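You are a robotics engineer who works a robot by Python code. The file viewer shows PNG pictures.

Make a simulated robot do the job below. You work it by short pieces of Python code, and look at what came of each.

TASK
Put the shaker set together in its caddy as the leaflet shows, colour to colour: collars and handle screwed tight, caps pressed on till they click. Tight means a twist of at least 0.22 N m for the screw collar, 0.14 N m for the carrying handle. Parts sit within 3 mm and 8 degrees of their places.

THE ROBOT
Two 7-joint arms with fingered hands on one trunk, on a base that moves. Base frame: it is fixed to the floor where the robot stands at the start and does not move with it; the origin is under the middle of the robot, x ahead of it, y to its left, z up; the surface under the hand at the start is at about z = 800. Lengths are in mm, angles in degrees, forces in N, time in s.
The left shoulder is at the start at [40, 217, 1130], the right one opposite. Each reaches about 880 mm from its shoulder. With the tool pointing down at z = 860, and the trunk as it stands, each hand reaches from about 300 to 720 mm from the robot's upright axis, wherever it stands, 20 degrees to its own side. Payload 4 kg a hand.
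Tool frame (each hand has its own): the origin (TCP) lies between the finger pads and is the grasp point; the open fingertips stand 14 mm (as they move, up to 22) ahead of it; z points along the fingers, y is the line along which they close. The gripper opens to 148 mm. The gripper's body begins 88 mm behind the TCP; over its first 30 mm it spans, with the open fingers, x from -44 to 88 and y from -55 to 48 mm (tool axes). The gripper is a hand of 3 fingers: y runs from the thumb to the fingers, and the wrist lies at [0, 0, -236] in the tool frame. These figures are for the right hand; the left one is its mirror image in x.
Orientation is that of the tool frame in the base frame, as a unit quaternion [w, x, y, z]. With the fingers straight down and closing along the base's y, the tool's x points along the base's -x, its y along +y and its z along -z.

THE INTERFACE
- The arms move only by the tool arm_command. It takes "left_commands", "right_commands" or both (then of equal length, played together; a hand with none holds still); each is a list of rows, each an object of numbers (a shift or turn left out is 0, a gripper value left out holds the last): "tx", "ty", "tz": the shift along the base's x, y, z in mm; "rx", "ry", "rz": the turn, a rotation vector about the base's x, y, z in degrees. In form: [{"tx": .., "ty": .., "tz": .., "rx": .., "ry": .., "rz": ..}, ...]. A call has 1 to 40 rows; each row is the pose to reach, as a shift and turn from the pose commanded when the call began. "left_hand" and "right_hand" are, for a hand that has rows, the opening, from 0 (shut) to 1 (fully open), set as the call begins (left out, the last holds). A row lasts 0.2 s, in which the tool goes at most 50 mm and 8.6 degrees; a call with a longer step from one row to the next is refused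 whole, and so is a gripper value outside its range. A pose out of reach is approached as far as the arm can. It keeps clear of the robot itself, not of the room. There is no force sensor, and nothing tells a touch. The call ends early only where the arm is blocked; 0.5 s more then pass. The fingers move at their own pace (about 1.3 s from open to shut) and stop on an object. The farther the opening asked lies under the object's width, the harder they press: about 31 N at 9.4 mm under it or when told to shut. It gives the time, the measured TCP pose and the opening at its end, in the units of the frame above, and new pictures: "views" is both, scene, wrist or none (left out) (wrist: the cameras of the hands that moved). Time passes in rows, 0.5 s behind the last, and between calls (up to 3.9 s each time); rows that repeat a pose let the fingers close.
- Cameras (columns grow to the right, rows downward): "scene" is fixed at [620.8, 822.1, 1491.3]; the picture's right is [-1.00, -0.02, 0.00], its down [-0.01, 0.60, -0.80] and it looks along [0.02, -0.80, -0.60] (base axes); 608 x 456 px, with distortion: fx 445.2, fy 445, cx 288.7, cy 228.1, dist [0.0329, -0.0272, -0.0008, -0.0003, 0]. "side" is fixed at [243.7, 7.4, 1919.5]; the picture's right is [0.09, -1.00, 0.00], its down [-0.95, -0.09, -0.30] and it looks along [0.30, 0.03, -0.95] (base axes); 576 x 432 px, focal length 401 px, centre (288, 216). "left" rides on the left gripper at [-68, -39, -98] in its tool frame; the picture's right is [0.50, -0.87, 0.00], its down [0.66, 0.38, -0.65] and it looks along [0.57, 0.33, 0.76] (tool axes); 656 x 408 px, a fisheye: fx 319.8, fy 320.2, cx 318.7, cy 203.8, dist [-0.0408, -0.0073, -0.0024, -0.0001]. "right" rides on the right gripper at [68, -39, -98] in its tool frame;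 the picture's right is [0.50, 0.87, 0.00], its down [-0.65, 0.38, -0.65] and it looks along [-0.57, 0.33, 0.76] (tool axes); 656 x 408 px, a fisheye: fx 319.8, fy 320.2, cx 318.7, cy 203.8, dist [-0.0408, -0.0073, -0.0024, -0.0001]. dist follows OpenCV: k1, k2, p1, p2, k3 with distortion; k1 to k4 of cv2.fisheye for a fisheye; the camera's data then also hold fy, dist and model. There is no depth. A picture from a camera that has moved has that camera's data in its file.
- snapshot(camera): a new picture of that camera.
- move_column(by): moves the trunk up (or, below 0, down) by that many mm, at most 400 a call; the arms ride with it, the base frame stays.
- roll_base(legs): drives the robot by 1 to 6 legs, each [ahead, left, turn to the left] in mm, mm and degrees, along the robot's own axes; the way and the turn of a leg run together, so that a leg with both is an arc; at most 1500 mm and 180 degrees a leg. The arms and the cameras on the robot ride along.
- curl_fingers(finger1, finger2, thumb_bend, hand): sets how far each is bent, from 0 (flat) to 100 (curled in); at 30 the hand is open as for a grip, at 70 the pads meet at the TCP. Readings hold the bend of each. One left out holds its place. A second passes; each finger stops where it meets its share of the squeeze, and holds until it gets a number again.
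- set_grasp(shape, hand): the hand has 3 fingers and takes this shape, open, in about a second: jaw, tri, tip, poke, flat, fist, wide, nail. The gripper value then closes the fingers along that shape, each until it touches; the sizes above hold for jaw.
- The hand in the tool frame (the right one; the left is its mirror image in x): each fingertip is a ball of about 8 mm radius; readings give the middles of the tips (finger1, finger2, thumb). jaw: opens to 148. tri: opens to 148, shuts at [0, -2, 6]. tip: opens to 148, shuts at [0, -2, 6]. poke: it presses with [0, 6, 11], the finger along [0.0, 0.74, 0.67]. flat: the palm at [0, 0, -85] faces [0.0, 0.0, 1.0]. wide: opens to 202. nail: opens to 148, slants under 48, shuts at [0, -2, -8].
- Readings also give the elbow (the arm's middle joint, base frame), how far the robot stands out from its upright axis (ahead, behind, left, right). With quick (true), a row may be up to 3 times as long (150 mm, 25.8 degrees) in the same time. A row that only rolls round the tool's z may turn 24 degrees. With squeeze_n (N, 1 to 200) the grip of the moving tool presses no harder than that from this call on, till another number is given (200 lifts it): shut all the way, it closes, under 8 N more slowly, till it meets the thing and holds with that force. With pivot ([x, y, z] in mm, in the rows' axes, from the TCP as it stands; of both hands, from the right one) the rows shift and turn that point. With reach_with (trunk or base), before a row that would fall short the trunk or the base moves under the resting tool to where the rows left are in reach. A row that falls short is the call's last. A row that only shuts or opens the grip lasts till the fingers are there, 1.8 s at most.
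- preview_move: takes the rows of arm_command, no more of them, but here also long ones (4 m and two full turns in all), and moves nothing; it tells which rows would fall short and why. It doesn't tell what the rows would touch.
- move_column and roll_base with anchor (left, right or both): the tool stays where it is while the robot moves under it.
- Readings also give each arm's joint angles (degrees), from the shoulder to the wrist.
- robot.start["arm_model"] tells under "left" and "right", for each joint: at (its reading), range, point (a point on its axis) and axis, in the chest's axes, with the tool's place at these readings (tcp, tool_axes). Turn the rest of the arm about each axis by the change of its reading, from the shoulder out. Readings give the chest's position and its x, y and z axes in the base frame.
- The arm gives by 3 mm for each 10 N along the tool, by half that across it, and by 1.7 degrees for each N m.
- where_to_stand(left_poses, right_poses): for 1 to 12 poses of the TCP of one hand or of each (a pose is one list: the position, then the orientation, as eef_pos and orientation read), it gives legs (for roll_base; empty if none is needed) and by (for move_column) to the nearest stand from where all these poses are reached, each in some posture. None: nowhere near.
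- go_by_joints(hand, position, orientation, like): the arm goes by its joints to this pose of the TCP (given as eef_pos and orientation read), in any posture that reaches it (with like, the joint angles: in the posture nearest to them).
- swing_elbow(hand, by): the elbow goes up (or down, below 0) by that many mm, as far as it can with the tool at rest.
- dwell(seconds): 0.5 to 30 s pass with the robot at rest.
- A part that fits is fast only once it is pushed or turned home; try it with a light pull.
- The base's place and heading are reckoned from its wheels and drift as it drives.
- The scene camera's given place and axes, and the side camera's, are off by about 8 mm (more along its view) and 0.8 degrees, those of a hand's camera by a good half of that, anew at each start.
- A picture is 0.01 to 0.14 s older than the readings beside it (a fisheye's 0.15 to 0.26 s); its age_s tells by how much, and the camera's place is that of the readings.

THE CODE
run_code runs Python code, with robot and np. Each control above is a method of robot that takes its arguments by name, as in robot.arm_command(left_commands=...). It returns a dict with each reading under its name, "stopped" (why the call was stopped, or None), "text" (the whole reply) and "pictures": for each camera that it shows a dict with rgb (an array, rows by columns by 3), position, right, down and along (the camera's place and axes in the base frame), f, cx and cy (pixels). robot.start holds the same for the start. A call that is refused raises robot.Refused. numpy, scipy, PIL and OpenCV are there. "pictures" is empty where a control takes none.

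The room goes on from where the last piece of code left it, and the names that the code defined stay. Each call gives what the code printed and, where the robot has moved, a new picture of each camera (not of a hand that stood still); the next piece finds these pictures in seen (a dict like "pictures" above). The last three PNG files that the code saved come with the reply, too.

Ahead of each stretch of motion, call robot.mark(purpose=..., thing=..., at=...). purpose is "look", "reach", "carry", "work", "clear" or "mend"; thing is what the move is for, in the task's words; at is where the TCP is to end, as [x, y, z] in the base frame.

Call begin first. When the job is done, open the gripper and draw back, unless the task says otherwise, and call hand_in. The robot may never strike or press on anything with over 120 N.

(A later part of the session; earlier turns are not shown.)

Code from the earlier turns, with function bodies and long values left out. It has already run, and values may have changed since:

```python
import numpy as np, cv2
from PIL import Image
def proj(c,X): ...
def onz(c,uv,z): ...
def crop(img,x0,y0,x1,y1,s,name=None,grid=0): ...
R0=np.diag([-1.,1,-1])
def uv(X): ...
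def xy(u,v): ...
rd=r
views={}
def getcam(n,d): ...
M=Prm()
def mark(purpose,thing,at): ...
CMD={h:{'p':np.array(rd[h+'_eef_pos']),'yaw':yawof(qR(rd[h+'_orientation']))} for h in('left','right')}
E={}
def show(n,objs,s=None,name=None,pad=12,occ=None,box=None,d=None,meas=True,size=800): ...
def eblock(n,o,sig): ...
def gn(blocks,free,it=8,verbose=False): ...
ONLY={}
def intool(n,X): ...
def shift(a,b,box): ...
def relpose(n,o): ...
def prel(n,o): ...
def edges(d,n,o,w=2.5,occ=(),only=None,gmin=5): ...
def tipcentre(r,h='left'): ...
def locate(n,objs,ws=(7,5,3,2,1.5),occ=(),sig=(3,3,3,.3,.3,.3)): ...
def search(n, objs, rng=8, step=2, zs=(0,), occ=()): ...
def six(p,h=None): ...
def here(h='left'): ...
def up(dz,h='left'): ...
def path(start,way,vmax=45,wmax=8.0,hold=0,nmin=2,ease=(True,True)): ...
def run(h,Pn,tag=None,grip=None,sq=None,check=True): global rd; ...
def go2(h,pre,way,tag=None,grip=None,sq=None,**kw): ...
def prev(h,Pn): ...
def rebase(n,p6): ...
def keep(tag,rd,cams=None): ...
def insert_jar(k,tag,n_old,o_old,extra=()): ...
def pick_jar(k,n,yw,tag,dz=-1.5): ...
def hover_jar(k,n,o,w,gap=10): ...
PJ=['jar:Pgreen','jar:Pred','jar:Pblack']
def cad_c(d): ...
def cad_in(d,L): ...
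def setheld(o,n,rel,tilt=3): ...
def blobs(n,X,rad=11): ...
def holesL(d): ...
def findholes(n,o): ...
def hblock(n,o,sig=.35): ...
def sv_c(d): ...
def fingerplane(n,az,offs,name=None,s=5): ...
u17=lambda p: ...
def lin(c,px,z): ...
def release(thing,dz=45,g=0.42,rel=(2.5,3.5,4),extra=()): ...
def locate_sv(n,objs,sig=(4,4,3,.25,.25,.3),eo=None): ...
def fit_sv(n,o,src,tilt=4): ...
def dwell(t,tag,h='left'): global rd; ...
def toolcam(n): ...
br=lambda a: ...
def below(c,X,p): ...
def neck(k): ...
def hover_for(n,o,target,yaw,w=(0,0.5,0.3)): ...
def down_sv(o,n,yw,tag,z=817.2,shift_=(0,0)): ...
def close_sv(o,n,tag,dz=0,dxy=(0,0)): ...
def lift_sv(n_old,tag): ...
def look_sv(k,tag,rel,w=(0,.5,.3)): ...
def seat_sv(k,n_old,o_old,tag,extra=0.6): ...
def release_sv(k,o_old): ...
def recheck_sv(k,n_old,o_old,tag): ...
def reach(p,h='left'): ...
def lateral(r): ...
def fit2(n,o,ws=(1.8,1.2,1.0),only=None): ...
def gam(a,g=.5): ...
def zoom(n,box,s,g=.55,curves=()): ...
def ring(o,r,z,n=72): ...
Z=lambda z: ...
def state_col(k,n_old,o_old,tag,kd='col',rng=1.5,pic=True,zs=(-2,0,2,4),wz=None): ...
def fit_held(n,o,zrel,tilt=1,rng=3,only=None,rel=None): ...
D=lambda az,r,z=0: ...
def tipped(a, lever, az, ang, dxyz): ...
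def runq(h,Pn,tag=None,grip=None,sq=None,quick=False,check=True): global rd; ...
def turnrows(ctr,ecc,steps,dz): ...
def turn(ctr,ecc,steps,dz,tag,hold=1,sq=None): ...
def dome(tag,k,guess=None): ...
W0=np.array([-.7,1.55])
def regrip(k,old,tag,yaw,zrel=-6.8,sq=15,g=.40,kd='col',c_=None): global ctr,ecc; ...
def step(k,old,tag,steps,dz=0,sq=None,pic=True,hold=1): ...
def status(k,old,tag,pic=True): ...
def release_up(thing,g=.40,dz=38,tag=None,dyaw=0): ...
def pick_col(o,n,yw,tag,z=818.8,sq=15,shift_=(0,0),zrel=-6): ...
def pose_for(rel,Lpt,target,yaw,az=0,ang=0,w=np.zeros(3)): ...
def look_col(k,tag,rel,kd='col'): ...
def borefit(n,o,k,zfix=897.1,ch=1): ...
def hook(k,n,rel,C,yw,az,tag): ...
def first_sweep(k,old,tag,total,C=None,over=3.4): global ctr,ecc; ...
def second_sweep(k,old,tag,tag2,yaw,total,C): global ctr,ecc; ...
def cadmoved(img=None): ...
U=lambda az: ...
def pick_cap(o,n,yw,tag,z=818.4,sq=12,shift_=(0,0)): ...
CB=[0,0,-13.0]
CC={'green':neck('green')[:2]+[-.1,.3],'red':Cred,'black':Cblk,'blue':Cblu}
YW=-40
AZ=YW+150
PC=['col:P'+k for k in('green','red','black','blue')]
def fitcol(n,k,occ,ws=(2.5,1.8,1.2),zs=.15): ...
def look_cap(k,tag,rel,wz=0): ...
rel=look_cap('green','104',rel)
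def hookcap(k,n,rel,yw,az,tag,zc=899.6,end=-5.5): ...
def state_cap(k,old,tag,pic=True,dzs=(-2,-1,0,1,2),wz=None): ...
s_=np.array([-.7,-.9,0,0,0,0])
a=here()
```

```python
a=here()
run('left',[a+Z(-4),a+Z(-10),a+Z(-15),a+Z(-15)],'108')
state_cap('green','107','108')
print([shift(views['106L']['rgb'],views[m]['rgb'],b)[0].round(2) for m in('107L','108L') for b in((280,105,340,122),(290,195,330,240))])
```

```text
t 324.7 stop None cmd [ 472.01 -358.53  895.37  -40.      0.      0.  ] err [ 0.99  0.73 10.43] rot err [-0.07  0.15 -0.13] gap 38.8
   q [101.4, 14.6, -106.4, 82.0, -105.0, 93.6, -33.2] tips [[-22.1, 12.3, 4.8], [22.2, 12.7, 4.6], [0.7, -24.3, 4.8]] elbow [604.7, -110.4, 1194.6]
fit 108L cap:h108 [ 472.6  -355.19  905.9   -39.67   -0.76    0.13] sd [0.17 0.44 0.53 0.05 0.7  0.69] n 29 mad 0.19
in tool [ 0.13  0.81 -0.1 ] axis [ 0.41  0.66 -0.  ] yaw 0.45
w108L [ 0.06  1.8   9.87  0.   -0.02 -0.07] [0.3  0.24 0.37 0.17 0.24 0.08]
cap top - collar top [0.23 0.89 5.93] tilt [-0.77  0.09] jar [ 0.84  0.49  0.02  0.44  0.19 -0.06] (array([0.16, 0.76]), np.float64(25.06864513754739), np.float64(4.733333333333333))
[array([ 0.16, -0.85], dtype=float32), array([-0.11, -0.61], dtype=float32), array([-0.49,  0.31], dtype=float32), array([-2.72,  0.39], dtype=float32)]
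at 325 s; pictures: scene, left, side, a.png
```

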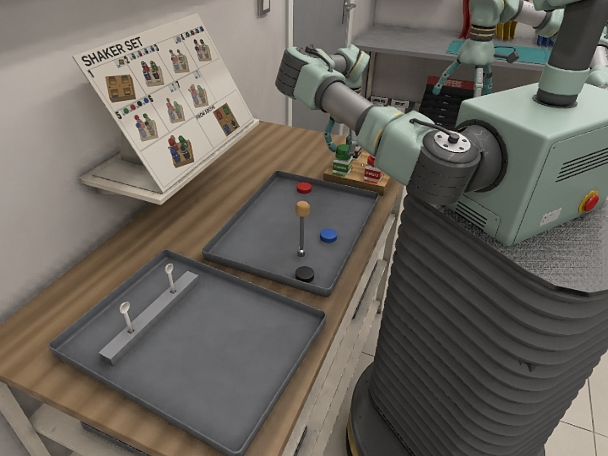

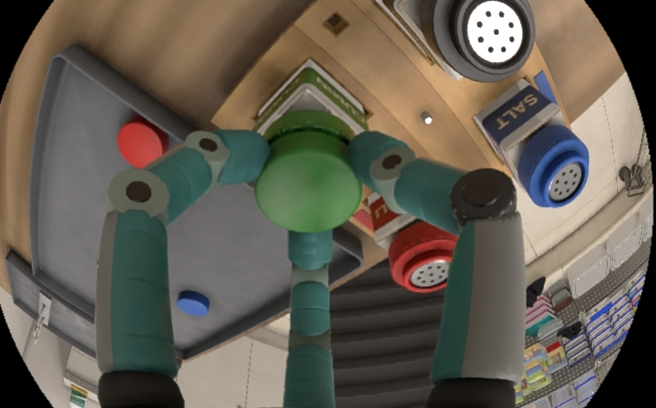

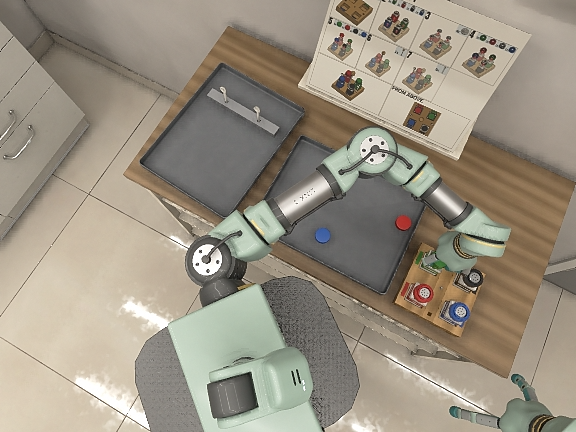

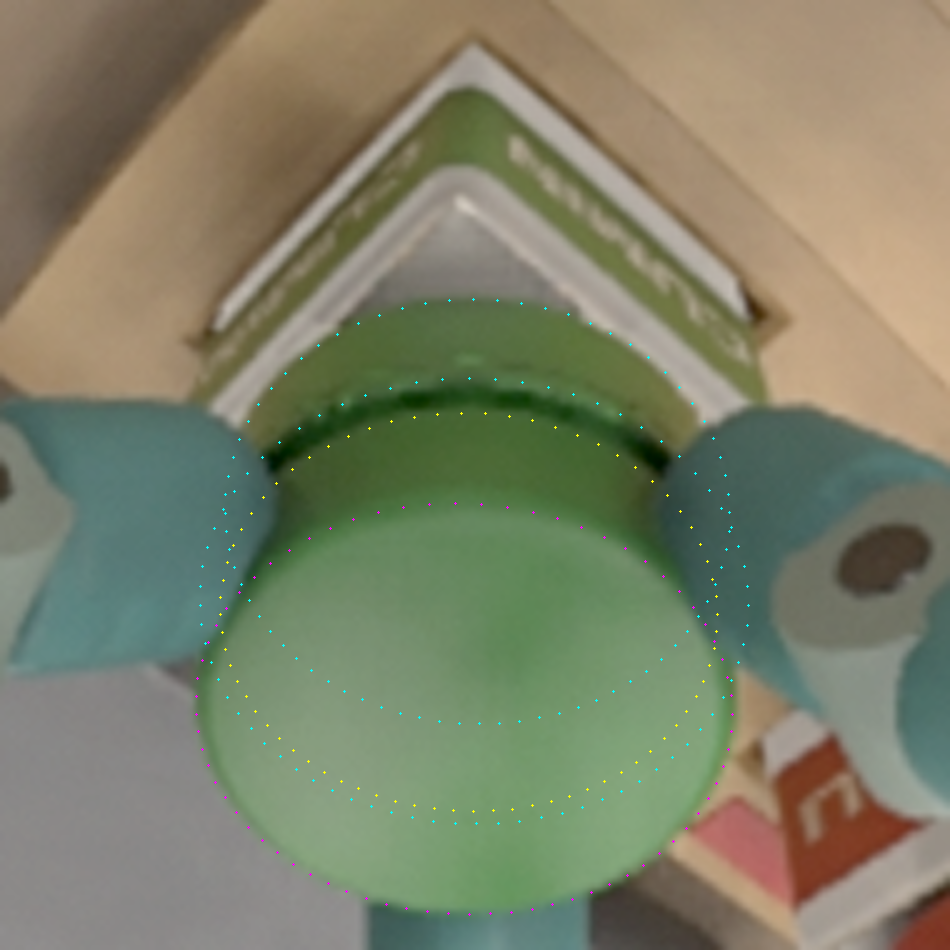

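```python
def letgo_cap(k,ease,g=.33,dz=36,dyaw=0):
    b=up(ease+dz); b[3]+=dyaw; mark('clear',k+' cap',b)
    run('left',[up(ease)])
    go2('left',[up(.5),up(1.5),up(3)],[b],grip=g,vmax=22)
    M.add('cap:P'+k,np.r_[M.v['col:P'+k][:2],M.v['col:P'+k][2]+5.9,0,0,0],[1,1,1,.05,.2,.2])
letgo_cap('green',9,dyaw=10)
cr=M.v['cap:red'][:2]; gr=cr-2*U(-112.7)-W0; a=here()
way=[(a[0]+45,a[1]+28,940,-2),(gr[0]-8,gr[1]-5,900,27),(*gr,852,37.3)]
Pn=path(here(),way,hold=1,wmax=8.3)
for p in Pn: print(p[:4].round(0),end=';')
mark('reach','red cap',(*gr,818.5))
run('left',Pn,'109')
n='109L'; M.v['w'+n][:3]=[0,1.5,0]
for j in PJ: ONLY[n,j]=['sh','l1','l2']
search(n,['cap:red'],5,1); locate(n,['cap:red','jar:Pgreen','cad:'],ws=(3,2,1.5),occ=PJ+PC+['cap:Pgreen']); prel(n,'cap:red')
show(n,['cap:red','jar:Pgreen','cap:Pgreen','cad:'],box=(0,0,656,408),s=2,name='a.png')
```

```text
t 325.2 stop None cmd [ 472.01 -358.53  904.37  -40.      0.      0.  ] err [1.09 0.33 1.63] rot err [ 0.51  0.06 -0.24] gap 38.8
   q [101.6, 14.5, -106.5, 81.9, -104.8, 93.9, -33.5] tips [[-22.1, 12.3, 4.8], [22.2, 12.7, 4.6], [0.7, -24.3, 4.8]] elbow [607.6, -110.7, 1191.0]
t 327.5 stop None cmd [ 472.01 -358.53  940.37  -30.      0.      0.  ] err [ 0.29  1.33 -0.67] rot err [ 0.22 -0.06 -0.13] gap 49.8
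   q [104.9, 14.8, -105.3, 82.0, -103.7, 97.4, -25.3] tips [[-28.0, 16.2, 4.8], [27.7, 16.1, 4.5], [0.0, -31.9, 6.3]] elbow [603.9, -107.6, 1215.5]
[ 476. -356.  940.  -27.];[ 488. -349.  940.  -19.];[ 500. -341.  940.  -12.];[ 513. -333.  940.   -4.];[ 529. -323.  938.    4.];[ 548. -311.  930.   11.];[ 567. -300.  917.   19.];[ 580. -292.  901.   27.];[ 586. -288.  869.   34.];[ 588. -287.  852.   37.];[ 588. -287.  852.   37.];t 330.5 stop None cmd [ 587.87 -286.82  852.     37.3     0.      0.  ] err [ 2.73  1.72 -0.8 ] rot err [0.22 0.07 0.04] gap 49.8
   q [94.9, 33.7, -104.9, 91.8, -114.0, 92.7, 37.3] tips [[-28.0, 16.2, 4.8], [27.7, 16.1, 4.5], [0.0, -31.9, 6.3]] elbow [688.9, -26.6, 1145.7]
w109L [-1.36  2.88 -0.36  0.15 -0.18  0.26] [0.22 0.17 0.36 0.17 0.12 0.1 ]
in tool [ 2.17 -2.46 35.43] axis [-0.24  0.02 -0.  ] yaw -37.56
at 331 s; pictures: scene, left, side, a.png
```

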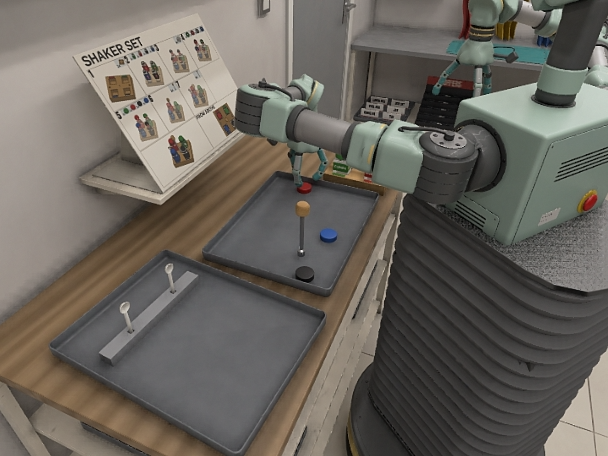

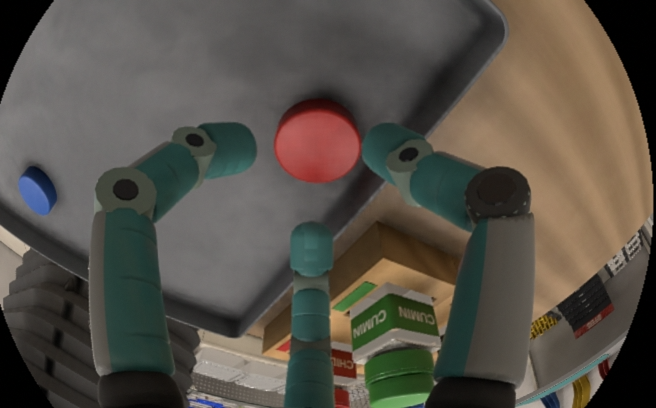

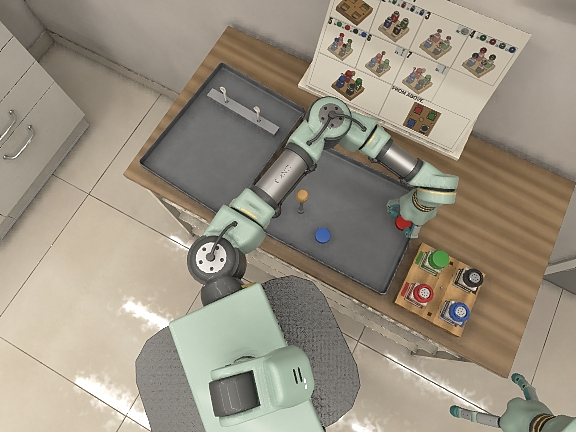

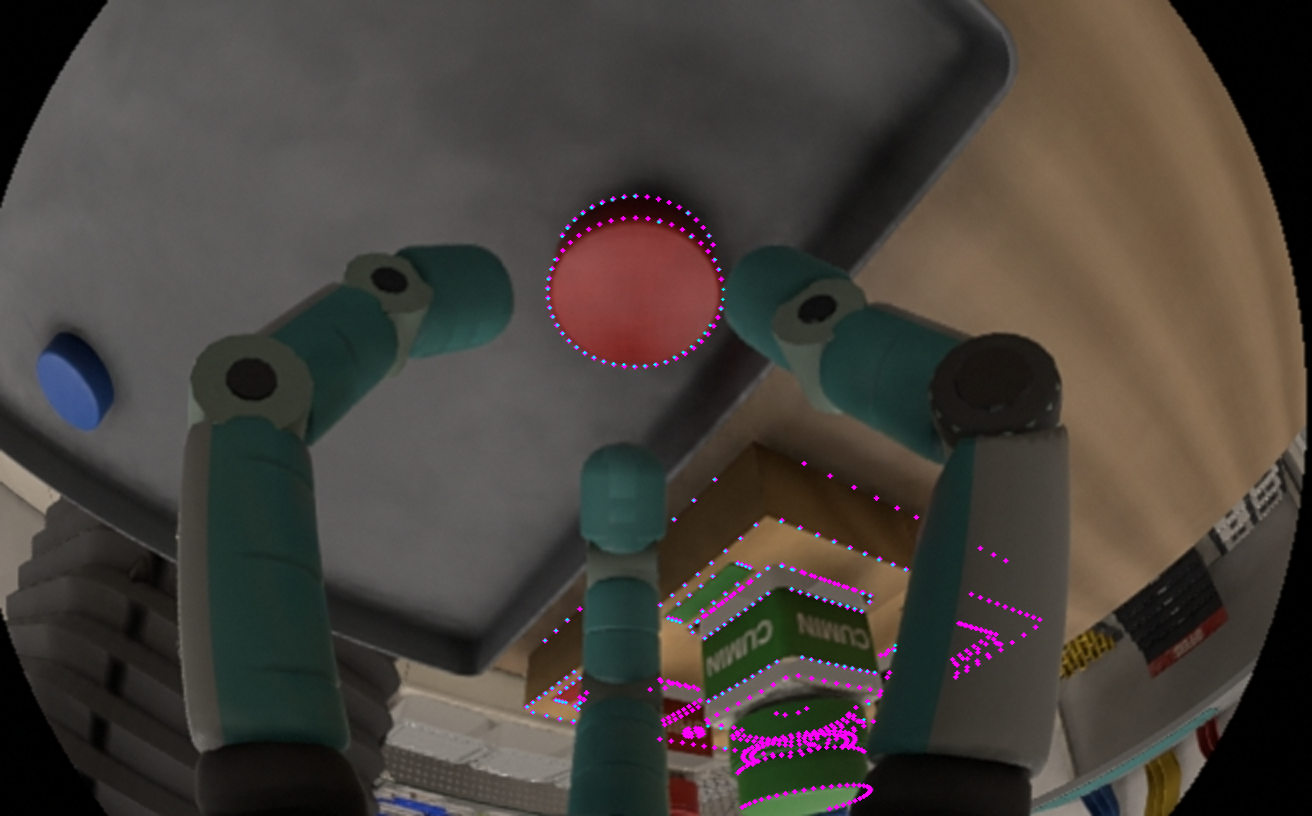

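```python
c=getcam('109L',M.v); dw=[((onz(c,p,822)[:2]-cr)@U(-112.7)).round(1) for p in[(444,117),(359,209)]]; print(dw); assert min(dw)>32
Image.fromarray(zoom('109L',(345,325,455,408),8,.6)).save('b.png')
pick_cap('cap:red','109L',37.3,'110',z=818.2,shift_=-1*U(-112.7))
rel=relpose('110L','cap:h110'); assert abs(rel[1][2]-1.6)<2 and np.abs(rel[0][:2,2]).max()<.05
YW=60; AZ=YW+150
hv=pose_for(rel,CB,np.r_[CC['red']+D(AZ,1.5)[:2],899.4+15],YW,AZ,7,np.r_[W0,0]); print(hv); a=here()
way=[(a[0]-2,a[1]+1,862,39),(a[0]-40,a[1]+2,932,44),(470,-300,948,52,hv[4]*.5,hv[5]*.5),np.r_[hv[0]+9,hv[1]+2,hv[2]+13,YW,hv[4:]],hv]
Pn=path(here(),way,vmax=38,hold=2,wmax=8.2)
for p in Pn: print(p[:4].round(0),end=';')
mark('carry','red cap',hv-Z(22))
run('left',Pn,'111')
rel=look_cap('red','111',rel)
```

```text
[np.float64(38.4), np.float64(36.5)]
t 331.9 stop None cmd [ 588.14 -289.07  818.56   37.3     0.      0.  ] err [0.56 0.77 0.44] rot err [0.22 0.07 0.04] gap 49.8
   q [91.2, 32.8, -105.2, 89.9, -115.5, 89.7, 38.2] tips [[-28.0, 16.2, 4.8], [27.7, 16.1, 4.5], [0.0, -31.9, 6.3]] elbow [683.3, -31.6, 1127.0]
t 333.0 stop None cmd [ 588.14 -289.07  818.56   37.3     0.      0.  ] err [0.76 0.57 0.34] rot err [0.22 0.07 0.04] gap 39.3
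   q [91.2, 32.8, -105.2, 89.9, -115.5, 89.7, 38.2] tips [[-24.0, 13.9, 5.7], [22.6, 12.8, 4.8], [0.1, -25.9, 5.0]] elbow [683.3, -31.6, 1127.0]
fit 110L cap:h110 [ 587.57 -285.46  816.     37.56   -0.12    0.1 ] sd [0.23 0.12 0.35 0.05 0.64 0.5 ] n 42 mad 0.13
in tool [-1.06  0.09  2.2 ] axis [-0.4   0.05 -0.  ] yaw 0.01
(array([-1.  ,  0.63]), np.float64(26.553181654672223), np.float64(5.166666666666667))
[ 381.7  -323.01  929.38   60.      3.87   -6.22]
[ 588. -289.  832.   38.];[ 586. -288.  867.   39.];[ 574. -287.  900.   41.];[ 554. -287.  928.   43.];[ 523. -290.  941.   47.];[ 489. -296.  947.   50.];[ 455. -303.  948.   54.];[ 422. -313.  946.   58.];[ 389. -321.  941.   60.];[ 382. -323.  929.   60.];[ 382. -323.  929.   60.];[ 382. -323.  929.   60.];t 336.0 stop None cmd [ 381.7  -323.01  929.38   60.      3.87   -6.22] err [ 0.6  -1.39 -0.38] rot err [-0.05  0.09 -0.3 ] gap 40.4
   q [101.7, 6.0, -99.2, 90.6, -113.9, 108.3, 78.4] tips [[-24.0, 13.9, 5.7], [22.6, 12.8, 4.8], [0.1, -25.9, 5.0]] elbow [560.9, -144.9, 1197.1]
fit 111L cap:h111 [ 381.5  -320.8   927.82   60.18    3.88   -6.5 ] sd [0.19 0.13 0.39 0.05 0.62 0.69] n 48 mad 0.19
in tool [-0.64 -0.01  1.64] axis [ 0.15  0.24 -0.  ] yaw 0.19
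in tool [-0.55  0.07  1.84] axis [-0.2   0.08 -0.  ] yaw 0.19
w111L [-1.77  0.98 -0.78 -0.12 -0.26 -0.24] [0.25 0.23 0.3  0.14 0.14 0.07]
col:Pred [ 0.5   0.22 13.28] sd [0.1  0.1  0.15] n 48 mad 0.29
cap bottom - collar top [-2.3  -1.96 14.64] tilt [ 3.53 -6.45]
at 336 s; pictures: scene, left, side, b.png, a.png
```

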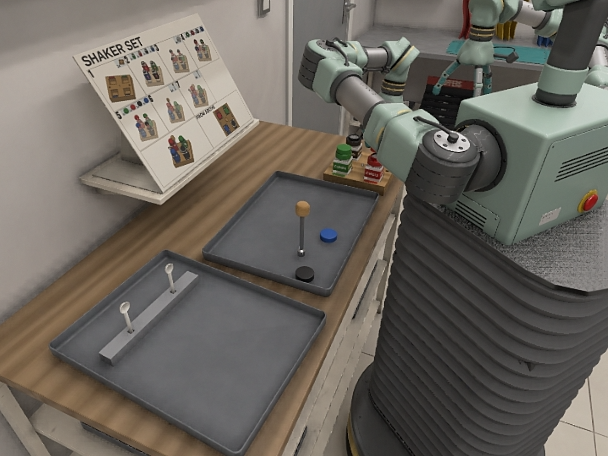

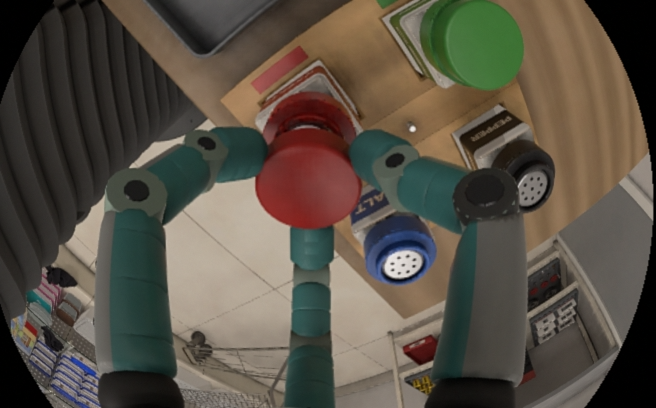

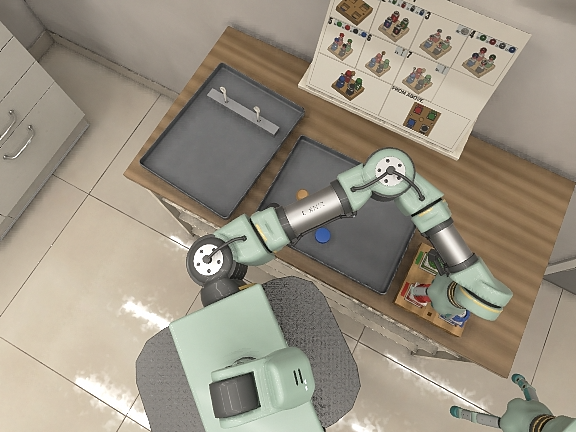

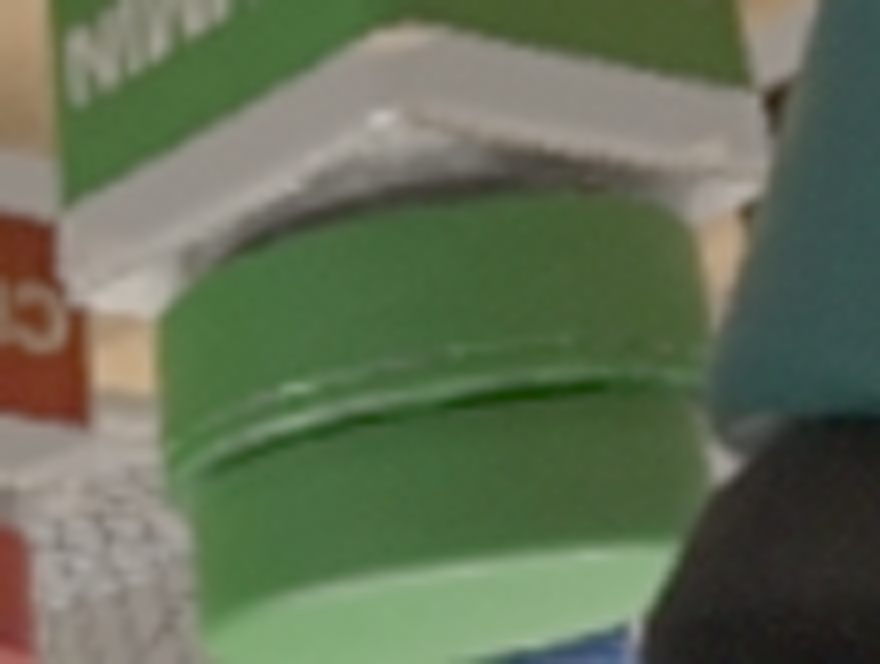

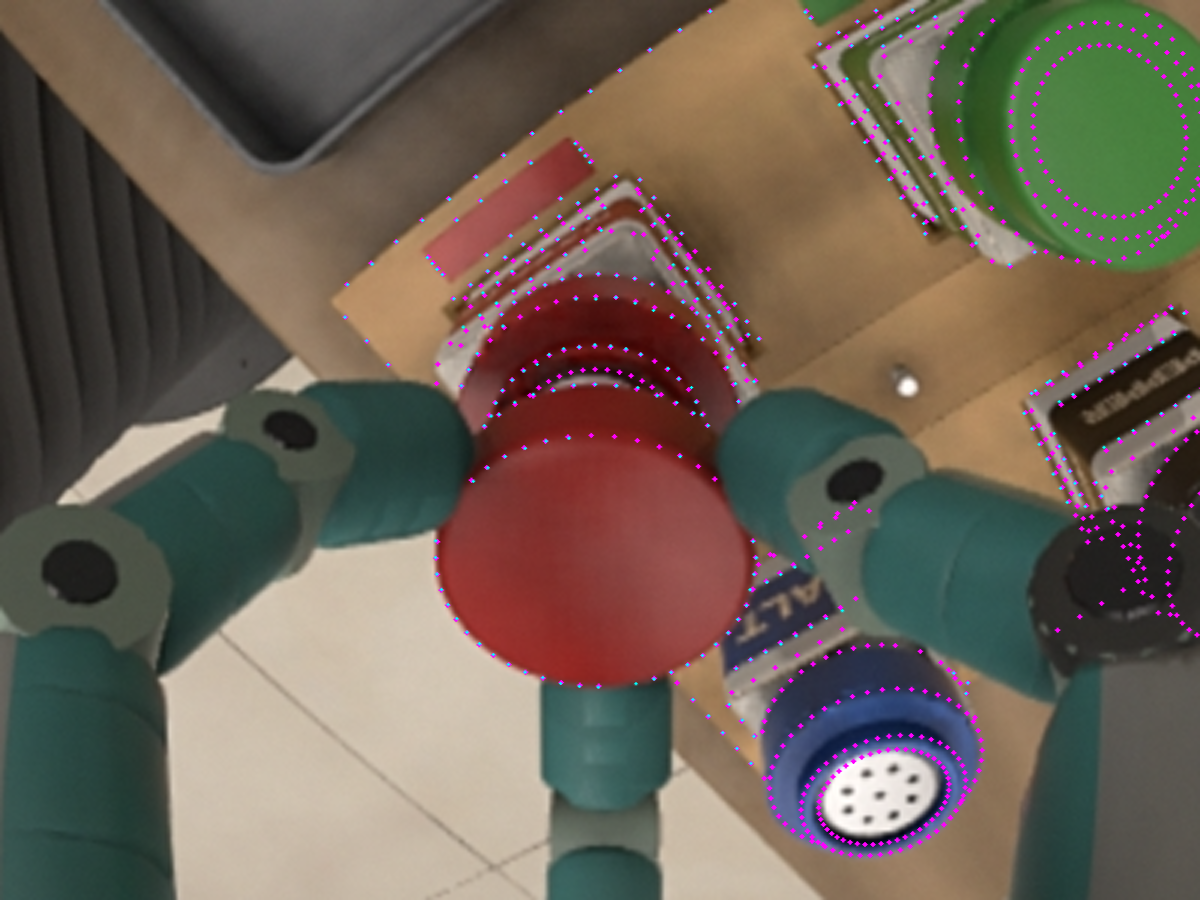

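```python
def cap_on(k,t0,t1,t2,t3):
    hookcap(k,t0+'L',rel,YW,AZ,t1); state_cap(k,t0,t1,pic=False)
    e=M.v['cap:h'+t1][:3]-M.v['col:P'+k][:3]; assert e[2]<9.8 and np.abs(M.v['cap:h'+t1][4:]).max()<3,'caught'
    a=here(); s_=np.r_[-.6*e[:2],0,0,0,0]; dn=-(e[2]-5.9+1.7+8.3); mark('work',k+' cap',a+Z(-2))
    run('left',[a+s_+Z(dn*f) for f in(.13,.4,.72,1,1)],t2,grip=0,sq=25); state_cap(k,t1,t2,pic=False)
    ov=M.v['w'+t2+'L'][2]; a=here()
    run('left',[a+Z(ov*.55),a+Z(ov+2),a+Z(ov+5),a+Z(ov+5)],t3); state_cap(k,t2,t3,pic=False)
    Image.fromarray(np.hstack([zoom(m+'L',(215,50,405,240),4,.65) for m in(t2,t3)])).save('a.png')
    print('collar moved in the picture by',shift(views[t2+'L']['rgb'],views[t3+'L']['rgb'],(280,100,340,122))[0])
cap_on('red','111','112','113','114')
```

```text
t 339.0 stop None cmd [ 385.66 -320.13  909.72   60.      0.      0.  ] err [ 1.24 -0.37  0.38] rot err [0.   0.   0.16] gap 40.3
   q [97.0, 11.9, -96.0, 96.2, -115.6, 102.1, 82.5] tips [[-24.0, 13.9, 5.7], [22.6, 12.8, 4.8], [0.1, -25.9, 5.0]] elbow [592.2, -125.4, 1168.7]
fit 112L cap:h112 [ 383.84 -318.83  907.97   60.17   -0.19    0.37] sd [0.36 0.21 0.5  0.05 0.6  0.67] n 37 mad 0.20
in tool [-0.25  0.22  2.13] axis [-0.39 -0.51 -0.  ] yaw 0.42
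w112L [-0.88  2.15 -1.34 -0.15 -0.46  0.27] [0.25 0.19 0.27 0.15 0.17 0.08]
cap top - collar top [0.64 0.98 6.95] tilt [-0.23  0.17] jar [-0.02 -0.1  -4.09 -0.54 -0.27  0.04] (array([-1.  ,  0.63]), np.float64(26.553181654672223), np.float64(5.166666666666667))
t 340.1 stop None cmd [ 385.28 -320.72  898.67   60.      0.      0.  ] err [1.22 0.02 6.53] rot err [-0.31  0.08  0.26] gap 40.8
   q [96.5, 11.9, -96.1, 96.1, -116.1, 101.6, 82.7] tips [[-22.1, 14.2, 3.9], [22.3, 11.8, 5.2], [-0.3, -25.2, 4.0]] elbow [593.7, -127.2, 1166.5]
fit 113L cap:h113 [ 383.85 -318.51  904.98   60.69    0.86   -0.42] sd [0.36 0.23 0.5  0.05 0.59 0.66] n 33 mad 0.19
in tool [0.22 0.51 0.22] axis [ 0.85 -0.53 -0.  ] yaw 0.42
w113L [-0.88  1.82  5.62 -0.39 -0.46  0.27] [0.25 0.19 0.26 0.16 0.19 0.09]
cap top - collar top [-0.26 -0.21  4.77] tilt [ 0.62 -0.42] jar [ 0.22 -0.17 -2.92 -0.71 -0.09 -0.01] (array([-0.58,  0.37]), np.float64(25.576244987171602), np.float64(4.366666666666666))
t 341.3 stop None cmd [ 385.28 -320.72  909.29   60.      0.      0.  ] err [1.82 1.52 0.01] rot err [0.   0.   0.16] gap 40.8
   q [97.0, 11.9, -96.0, 96.2, -115.6, 102.1, 82.6] tips [[-22.1, 14.2, 3.9], [22.3, 11.8, 5.2], [-0.3, -25.2, 4.0]] elbow [592.5, -128.4, 1171.4]
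fit 114L cap:h114 [ 383.83 -318.81  908.95   60.71    0.3    -0.35] sd [0.37 0.23 0.51 0.05 0.59 0.68] n 33 mad 0.19
in tool [0.2  0.54 0.35] axis [ 0.54 -0.44 -0.  ] yaw 0.43
w114L [-0.79  2.39 -1.64 -0.19 -0.43  0.26] [0.25 0.2  0.27 0.16 0.17 0.08]
cap top - collar top [-0.18  0.41  8.  ] tilt [ 0.5  -0.31] jar [-0.13  0.15 -1.25 -0.84 -0.12 -0.01] (array([-0.58,  0.37]), np.float64(25.576244987171602), np.float64(4.366666666666666))
collar moved in the picture by [ 0.2  -0.33]
at 341 s; pictures: scene, left, side, a.png
```

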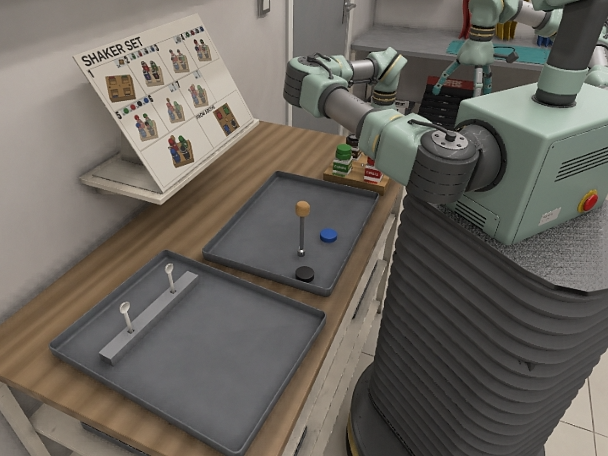

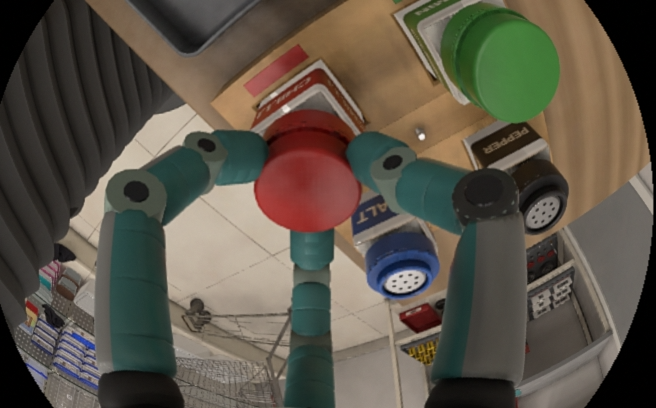

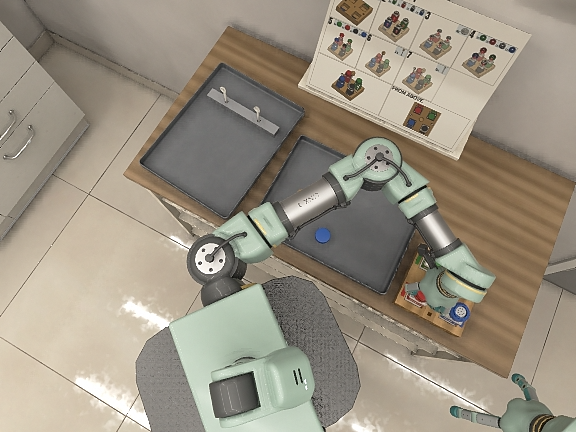

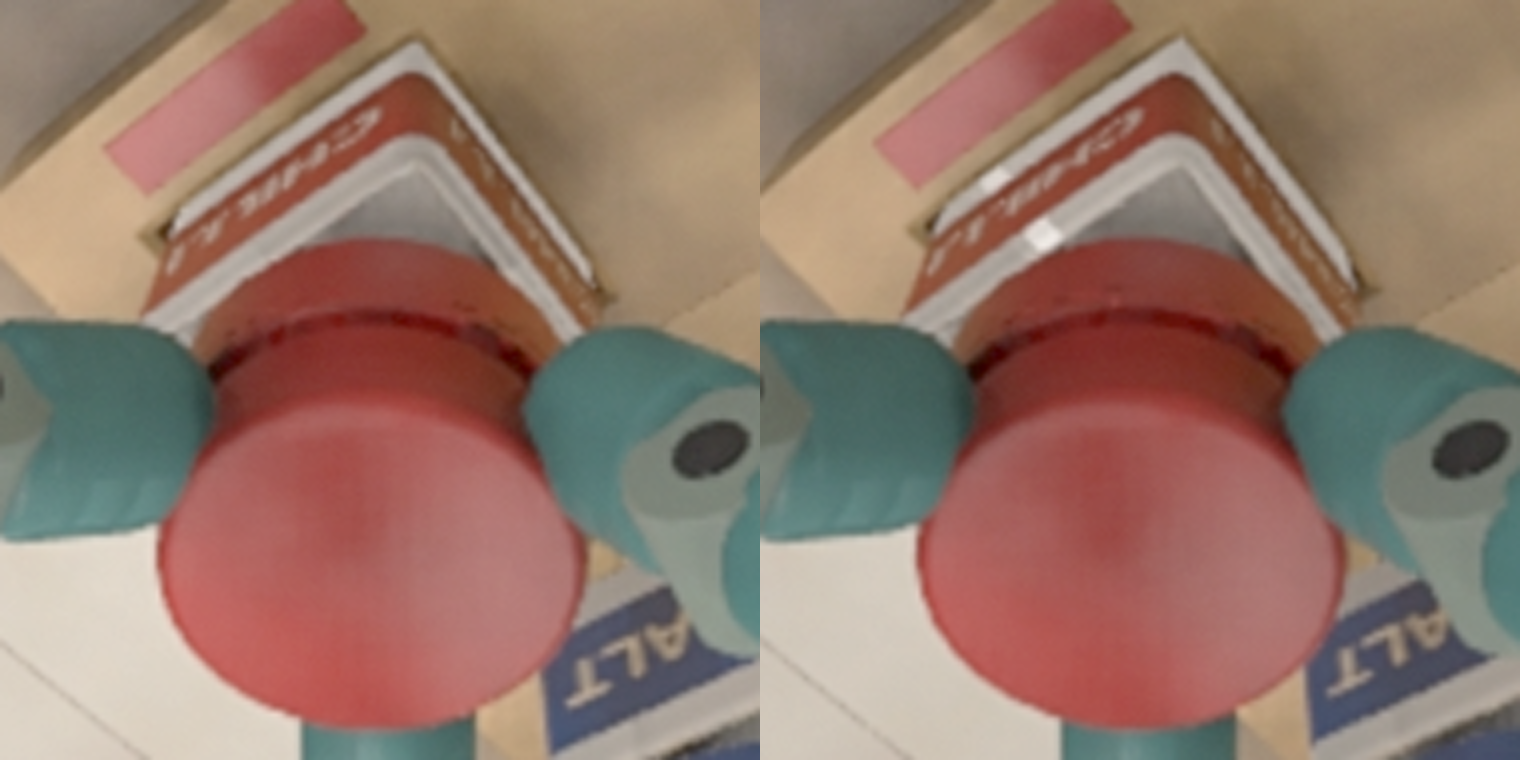

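```python
run('left',[up(-3),up(-6)])
mark('clear','red cap',up(143))
run('left',[up(1.5),up(2.5),up(4)],grip=.33)
M.add('cap:Pred',np.r_[M.v['col:Pred'][:2],M.v['col:Pred'][2]+5.9,0,0,0],[1,1,1,.05,.2,.2])
z0=rd['chest position'][2]; p0=np.array(rd['left_eef_pos'])
r=robot.move_column(by=140); rd=r; print(r['text'])
print(np.array(r['left_eef_pos'])-p0, r['chest position'][2]-z0)
```

```text
t 342.1 stop None cmd [ 385.28 -320.72  903.29   60.      0.      0.  ] err [1.12 1.82 3.61] rot err [-0.06  0.1   0.16] gap 40.5
   q [96.6, 11.9, -96.1, 96.3, -115.9, 101.7, 82.8] tips [[-23.4, 13.0, 4.1], [22.0, 13.5, 4.6], [-0.3, -25.2, 4.0]] elbow [592.4, -128.1, 1168.6]
t 343.3 stop None cmd [ 385.28 -320.72  907.29   60.      0.      0.  ] err [1.72 2.42 0.01] rot err [0.   0.   0.16] gap 46.1
   q [96.8, 11.9, -96.1, 96.2, -115.7, 101.9, 82.6] tips [[-26.3, 15.3, 5.1], [25.3, 14.0, 4.9], [1.0, -28.7, 4.7]] elbow [591.8, -127.9, 1167.5]
t: 345.7
left_eef_pos: [385.4, -319.7, 1046.9]
left_orientation: [0.0, -0.501, 0.865, 0.001]
left_finger_gap: 48.2
left_shape: jaw
left_bend: [57.0, 57.0, 57.0]
left_fingertips: [[-27.0, 16.4, 5.5], [27.9, 15.2, 6.1], [0.1, -32.6, 5.6]]
left_joint angles: [97.1, 11.9, -96.1, 96.2, -115.5, 102.0, 82.6]
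left_elbow: [589.5, -128.1, 1306.4]
right_eef_pos: [137.1, -417.6, 1180.8]
right_orientation: [-0.001, 0.503, 0.864, 0.001]
right_finger_gap: 147.6
right_shape: jaw
right_bend: [30.0, 30.0, 30.0]
right_fingertips: [[71.1, 40.6, 6.1], [-71.2, 40.9, 6.2], [0.3, -81.5, 6.1]]
right_joint angles: [106.6, 53.5, -82.8, 111.7, -121.7, 132.8, 102.2]
right_elbow: [-127.9, -386.5, 1339.2]
trunk travel left (down, up): [-439.0, 67.0]
robot x, y, heading: [166.8, 94.0, -60.6]
stands out: [534.0, 276.0, 318.0, 564.0]
chest position: [167.1, 85.2, 1265.8]
chest axes: [[0.4933, -0.8698, -0.0048], [0.8698, 0.4933, 0.0014], [0.0012, -0.0049, 1.0]]
[ -1.6  -1.4 139.6] 138.29999999999995
at 346 s; pictures: scene, right, left, side
```

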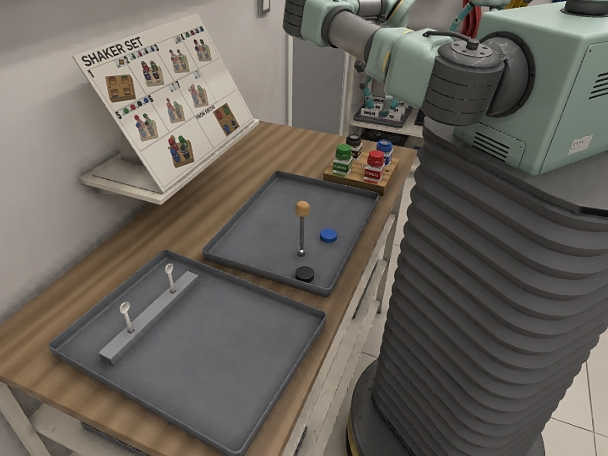

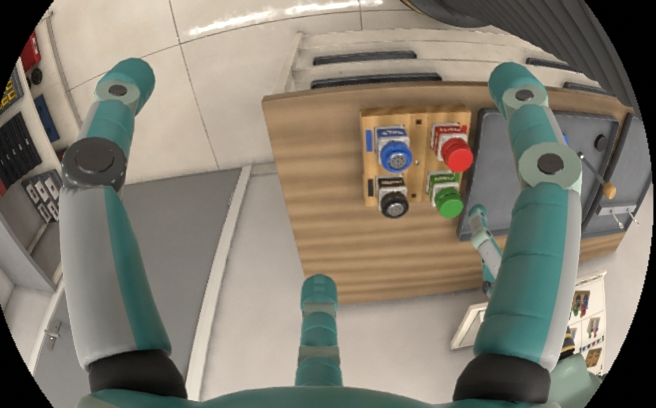

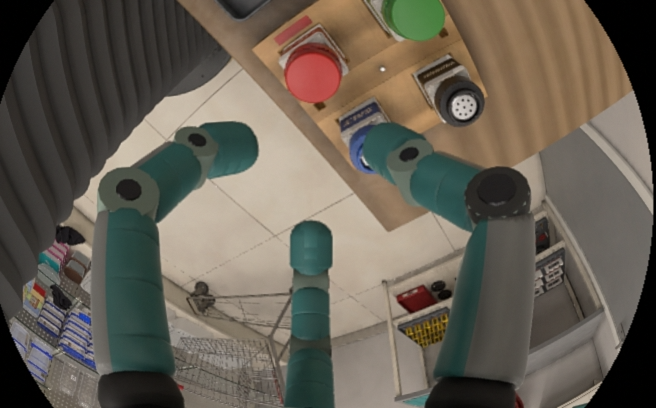

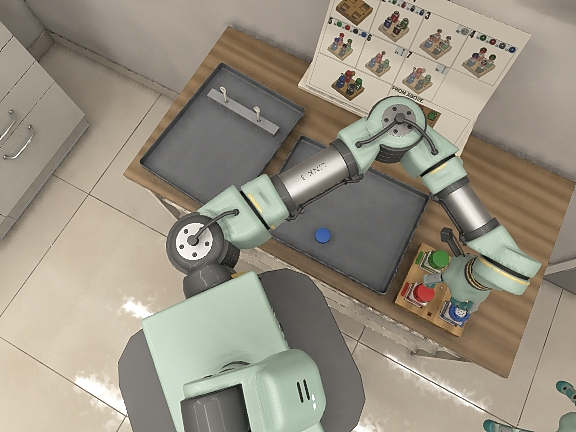

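```python
CMD['left']['p'][2]+=140; CMD['right']['p'][2]+=140
ck=M.v['cap:black'][:2]; gk=ck-1.2*U(67.3)-W0*.5; print(uv(gk))
way=[(*xy(590,-30),1020,68),(*xy(655,130),975,78),(*xy(668,260),915,87),(*xy(635,335),872,92),(*xy(565,340),856,92),(*xy(521,320),853,92),(*gk,850,92)]
Pn=path(here(),way,hold=1,vmax=42)
for p in Pn: print(p[:4].round(0),np.round(uv(p[:2])),round(np.hypot(*(p[:2]-M.v['knob'][:2]))))
print(prev('left',Pn)); print(prev('left',np.vstack([Pn,[six((*gk,818,92))]])))
```

```text
[513.3  301.46]
[ 401. -316. 1045.   61.] [ 492. -137.] 376
[ 439. -303. 1039.   63.] [ 522. -110.] 346
[ 476. -287. 1033.   65.] [550. -81.] 315
[ 512. -268. 1025.   67.] [575. -50.] 286
[ 545. -247. 1017.   69.] [598. -17.] 256
[ 576. -222. 1008.   71.] [617.  18.] 227
[ 604. -194.  998.   73.] [632.  54.] 198
[ 630. -164.  988.   76.] [645.  92.] 172
[ 654. -133.  975.   78.] [655. 129.] 149
[ 677. -103.  961.   80.] [664. 166.] 134
[698. -72. 944.  83.] [672. 203.] 127
[713. -39. 926.  86.] [673. 239.] 124
[717.  -3. 907.  88.] [662. 274.] 120
[716.  33. 888.  91.] [648. 307.] 123
[713.  69. 869.  92.] [631. 339.] 133
[680.  90. 860.  92.] [593. 345.] 120
[640.  96. 855.  92.] [554. 335.] 101
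[600.  92. 852.  92.] [518. 317.] 88
[590.  80. 850.  92.] [513. 301.] 76
[590.  80. 850.  92.] [513. 301.] 76
every row is in reach
every row is in reach
at 346 s; pictures: scene, side
```

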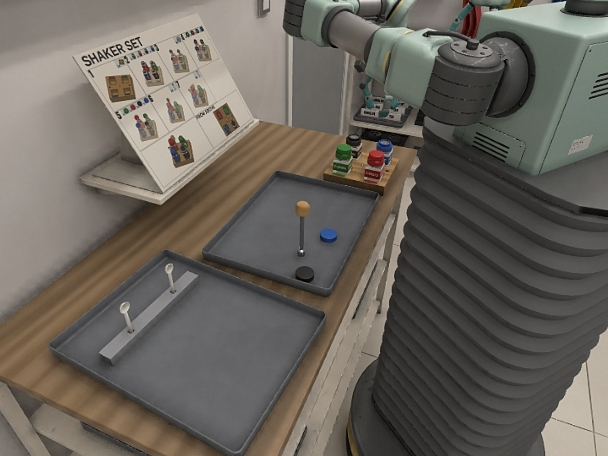

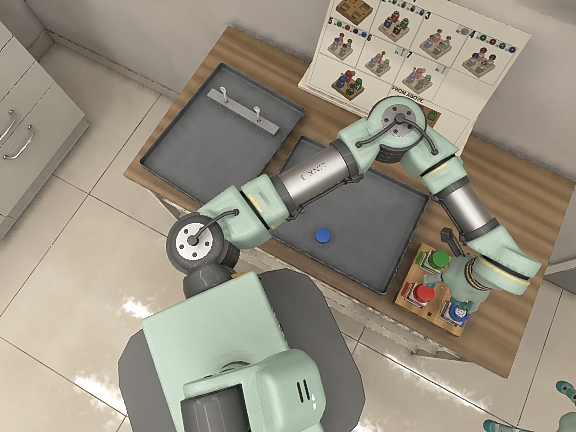

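```python
P1=path(here(),way[:4]+[(*xy(590,345),859,92)],vmax=42,ease=(True,False)); P2=path(P1[-1],[(*xy(555,338),855,92),(*xy(521,321),853,92),(*gk,850,92)],vmax=22,ease=(False,True),hold=1)
mark('reach','black cap',(*gk,818.5))
run('left',np.vstack([P1,P2]),'115')
n='115L'; M.v['w'+n][:3]=[0,1.5,0]; L=['cap:black','cap:blue']
search(n,L,6,1,zs=(-2,0,2)); locate(n,L,ws=(3,2,1.5)); prel(n,'cap:black')
show(n,L,box=(0,0,656,408),s=2,name='a.png'); print(proj(getcam(n,M.v),np.array([M.v['knob'],M.v['foot']]))*2)
```

```text
t 351.2 stop None cmd [589.88  80.02 850.    92.     0.     0.  ] err [3.02 2.18 1.4 ] rot err [-0.16 -0.    0.11] gap 48.2
   q [64.7, 83.3, -112.5, 138.8, -152.2, 74.6, 108.1] tips [[-28.0, 15.5, 6.0], [27.9, 15.2, 6.1], [0.1, -32.6, 5.6]] elbow [715.3, 289.2, 1229.0]
w115L [ 1.42  2.43  1.14 -0.02  0.01  0.21] [0.25 0.21 0.47 0.16 0.28 0.1 ]
in tool [ 0.48  1.32 34.94] axis [ 0.01  0.02 -0.  ] yaw -92.22
[[806.49 872.06]
 [752.39 463.26]]
at 351 s; pictures: scene, left, side, a.png
```

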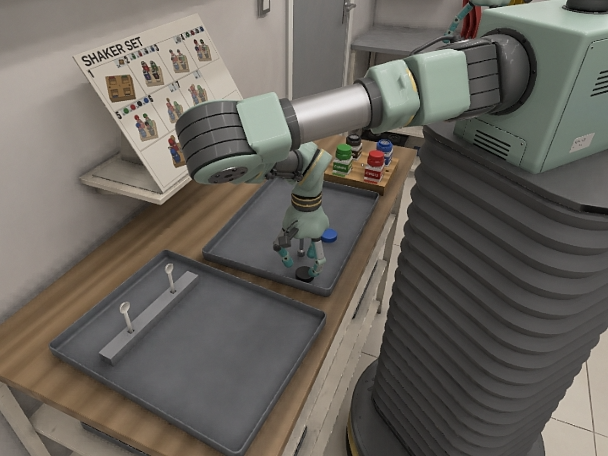

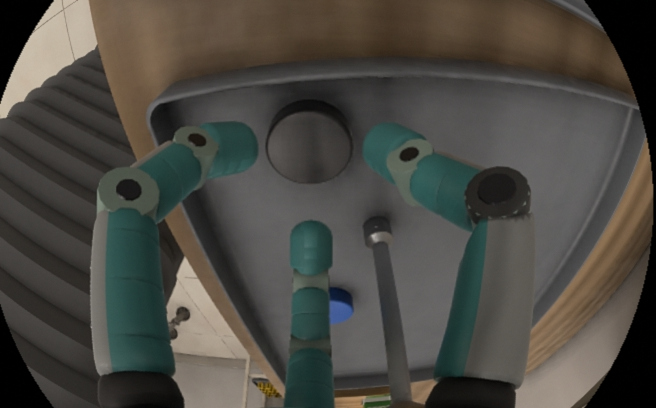

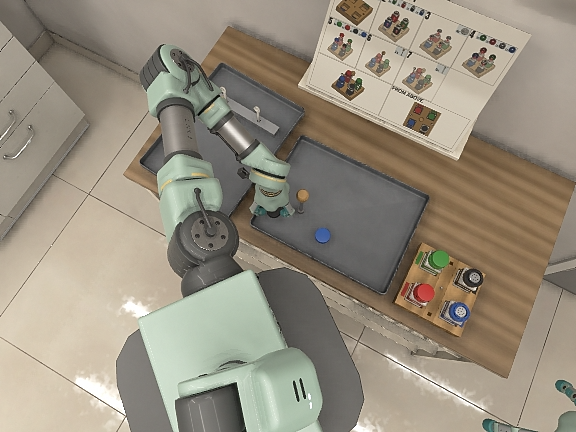

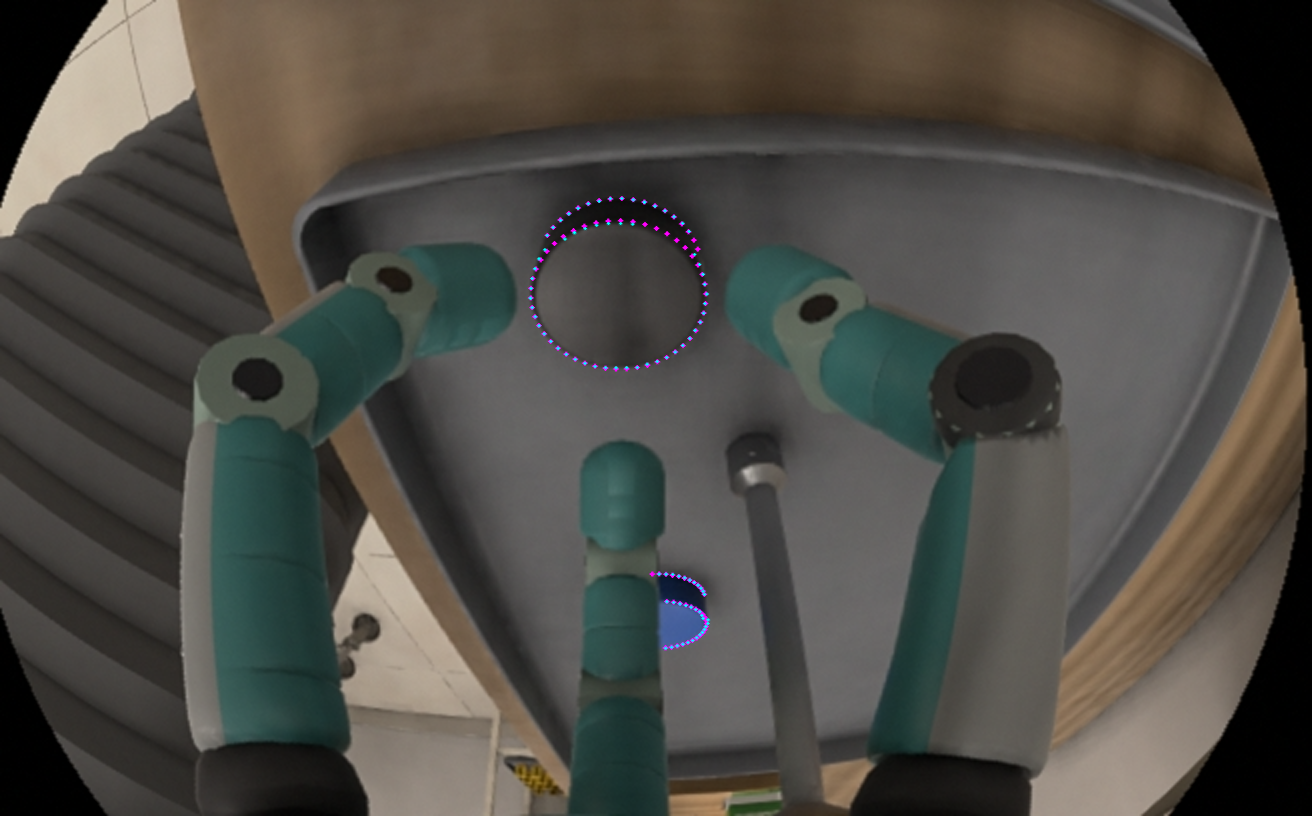

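```python
c=getcam('115L',M.v); print([((onz(c,p,822)[:2]-ck)@U(67.3)).round(1) for p in[(310,79.5),(380,77.5),(250,84.5)]])
print('knob in tool',intool('115L',M.v['knob']-M.v['w115L'][:3]))
crop(seen['side']['rgb'],235,160,325,235,12,'a.png')
```

```text
[np.float64(37.4), np.float64(36.7), np.float64(38.2)]
knob in tool [ 78.34  -2.76 -83.81]
at 351 s; pictures: a.png
```

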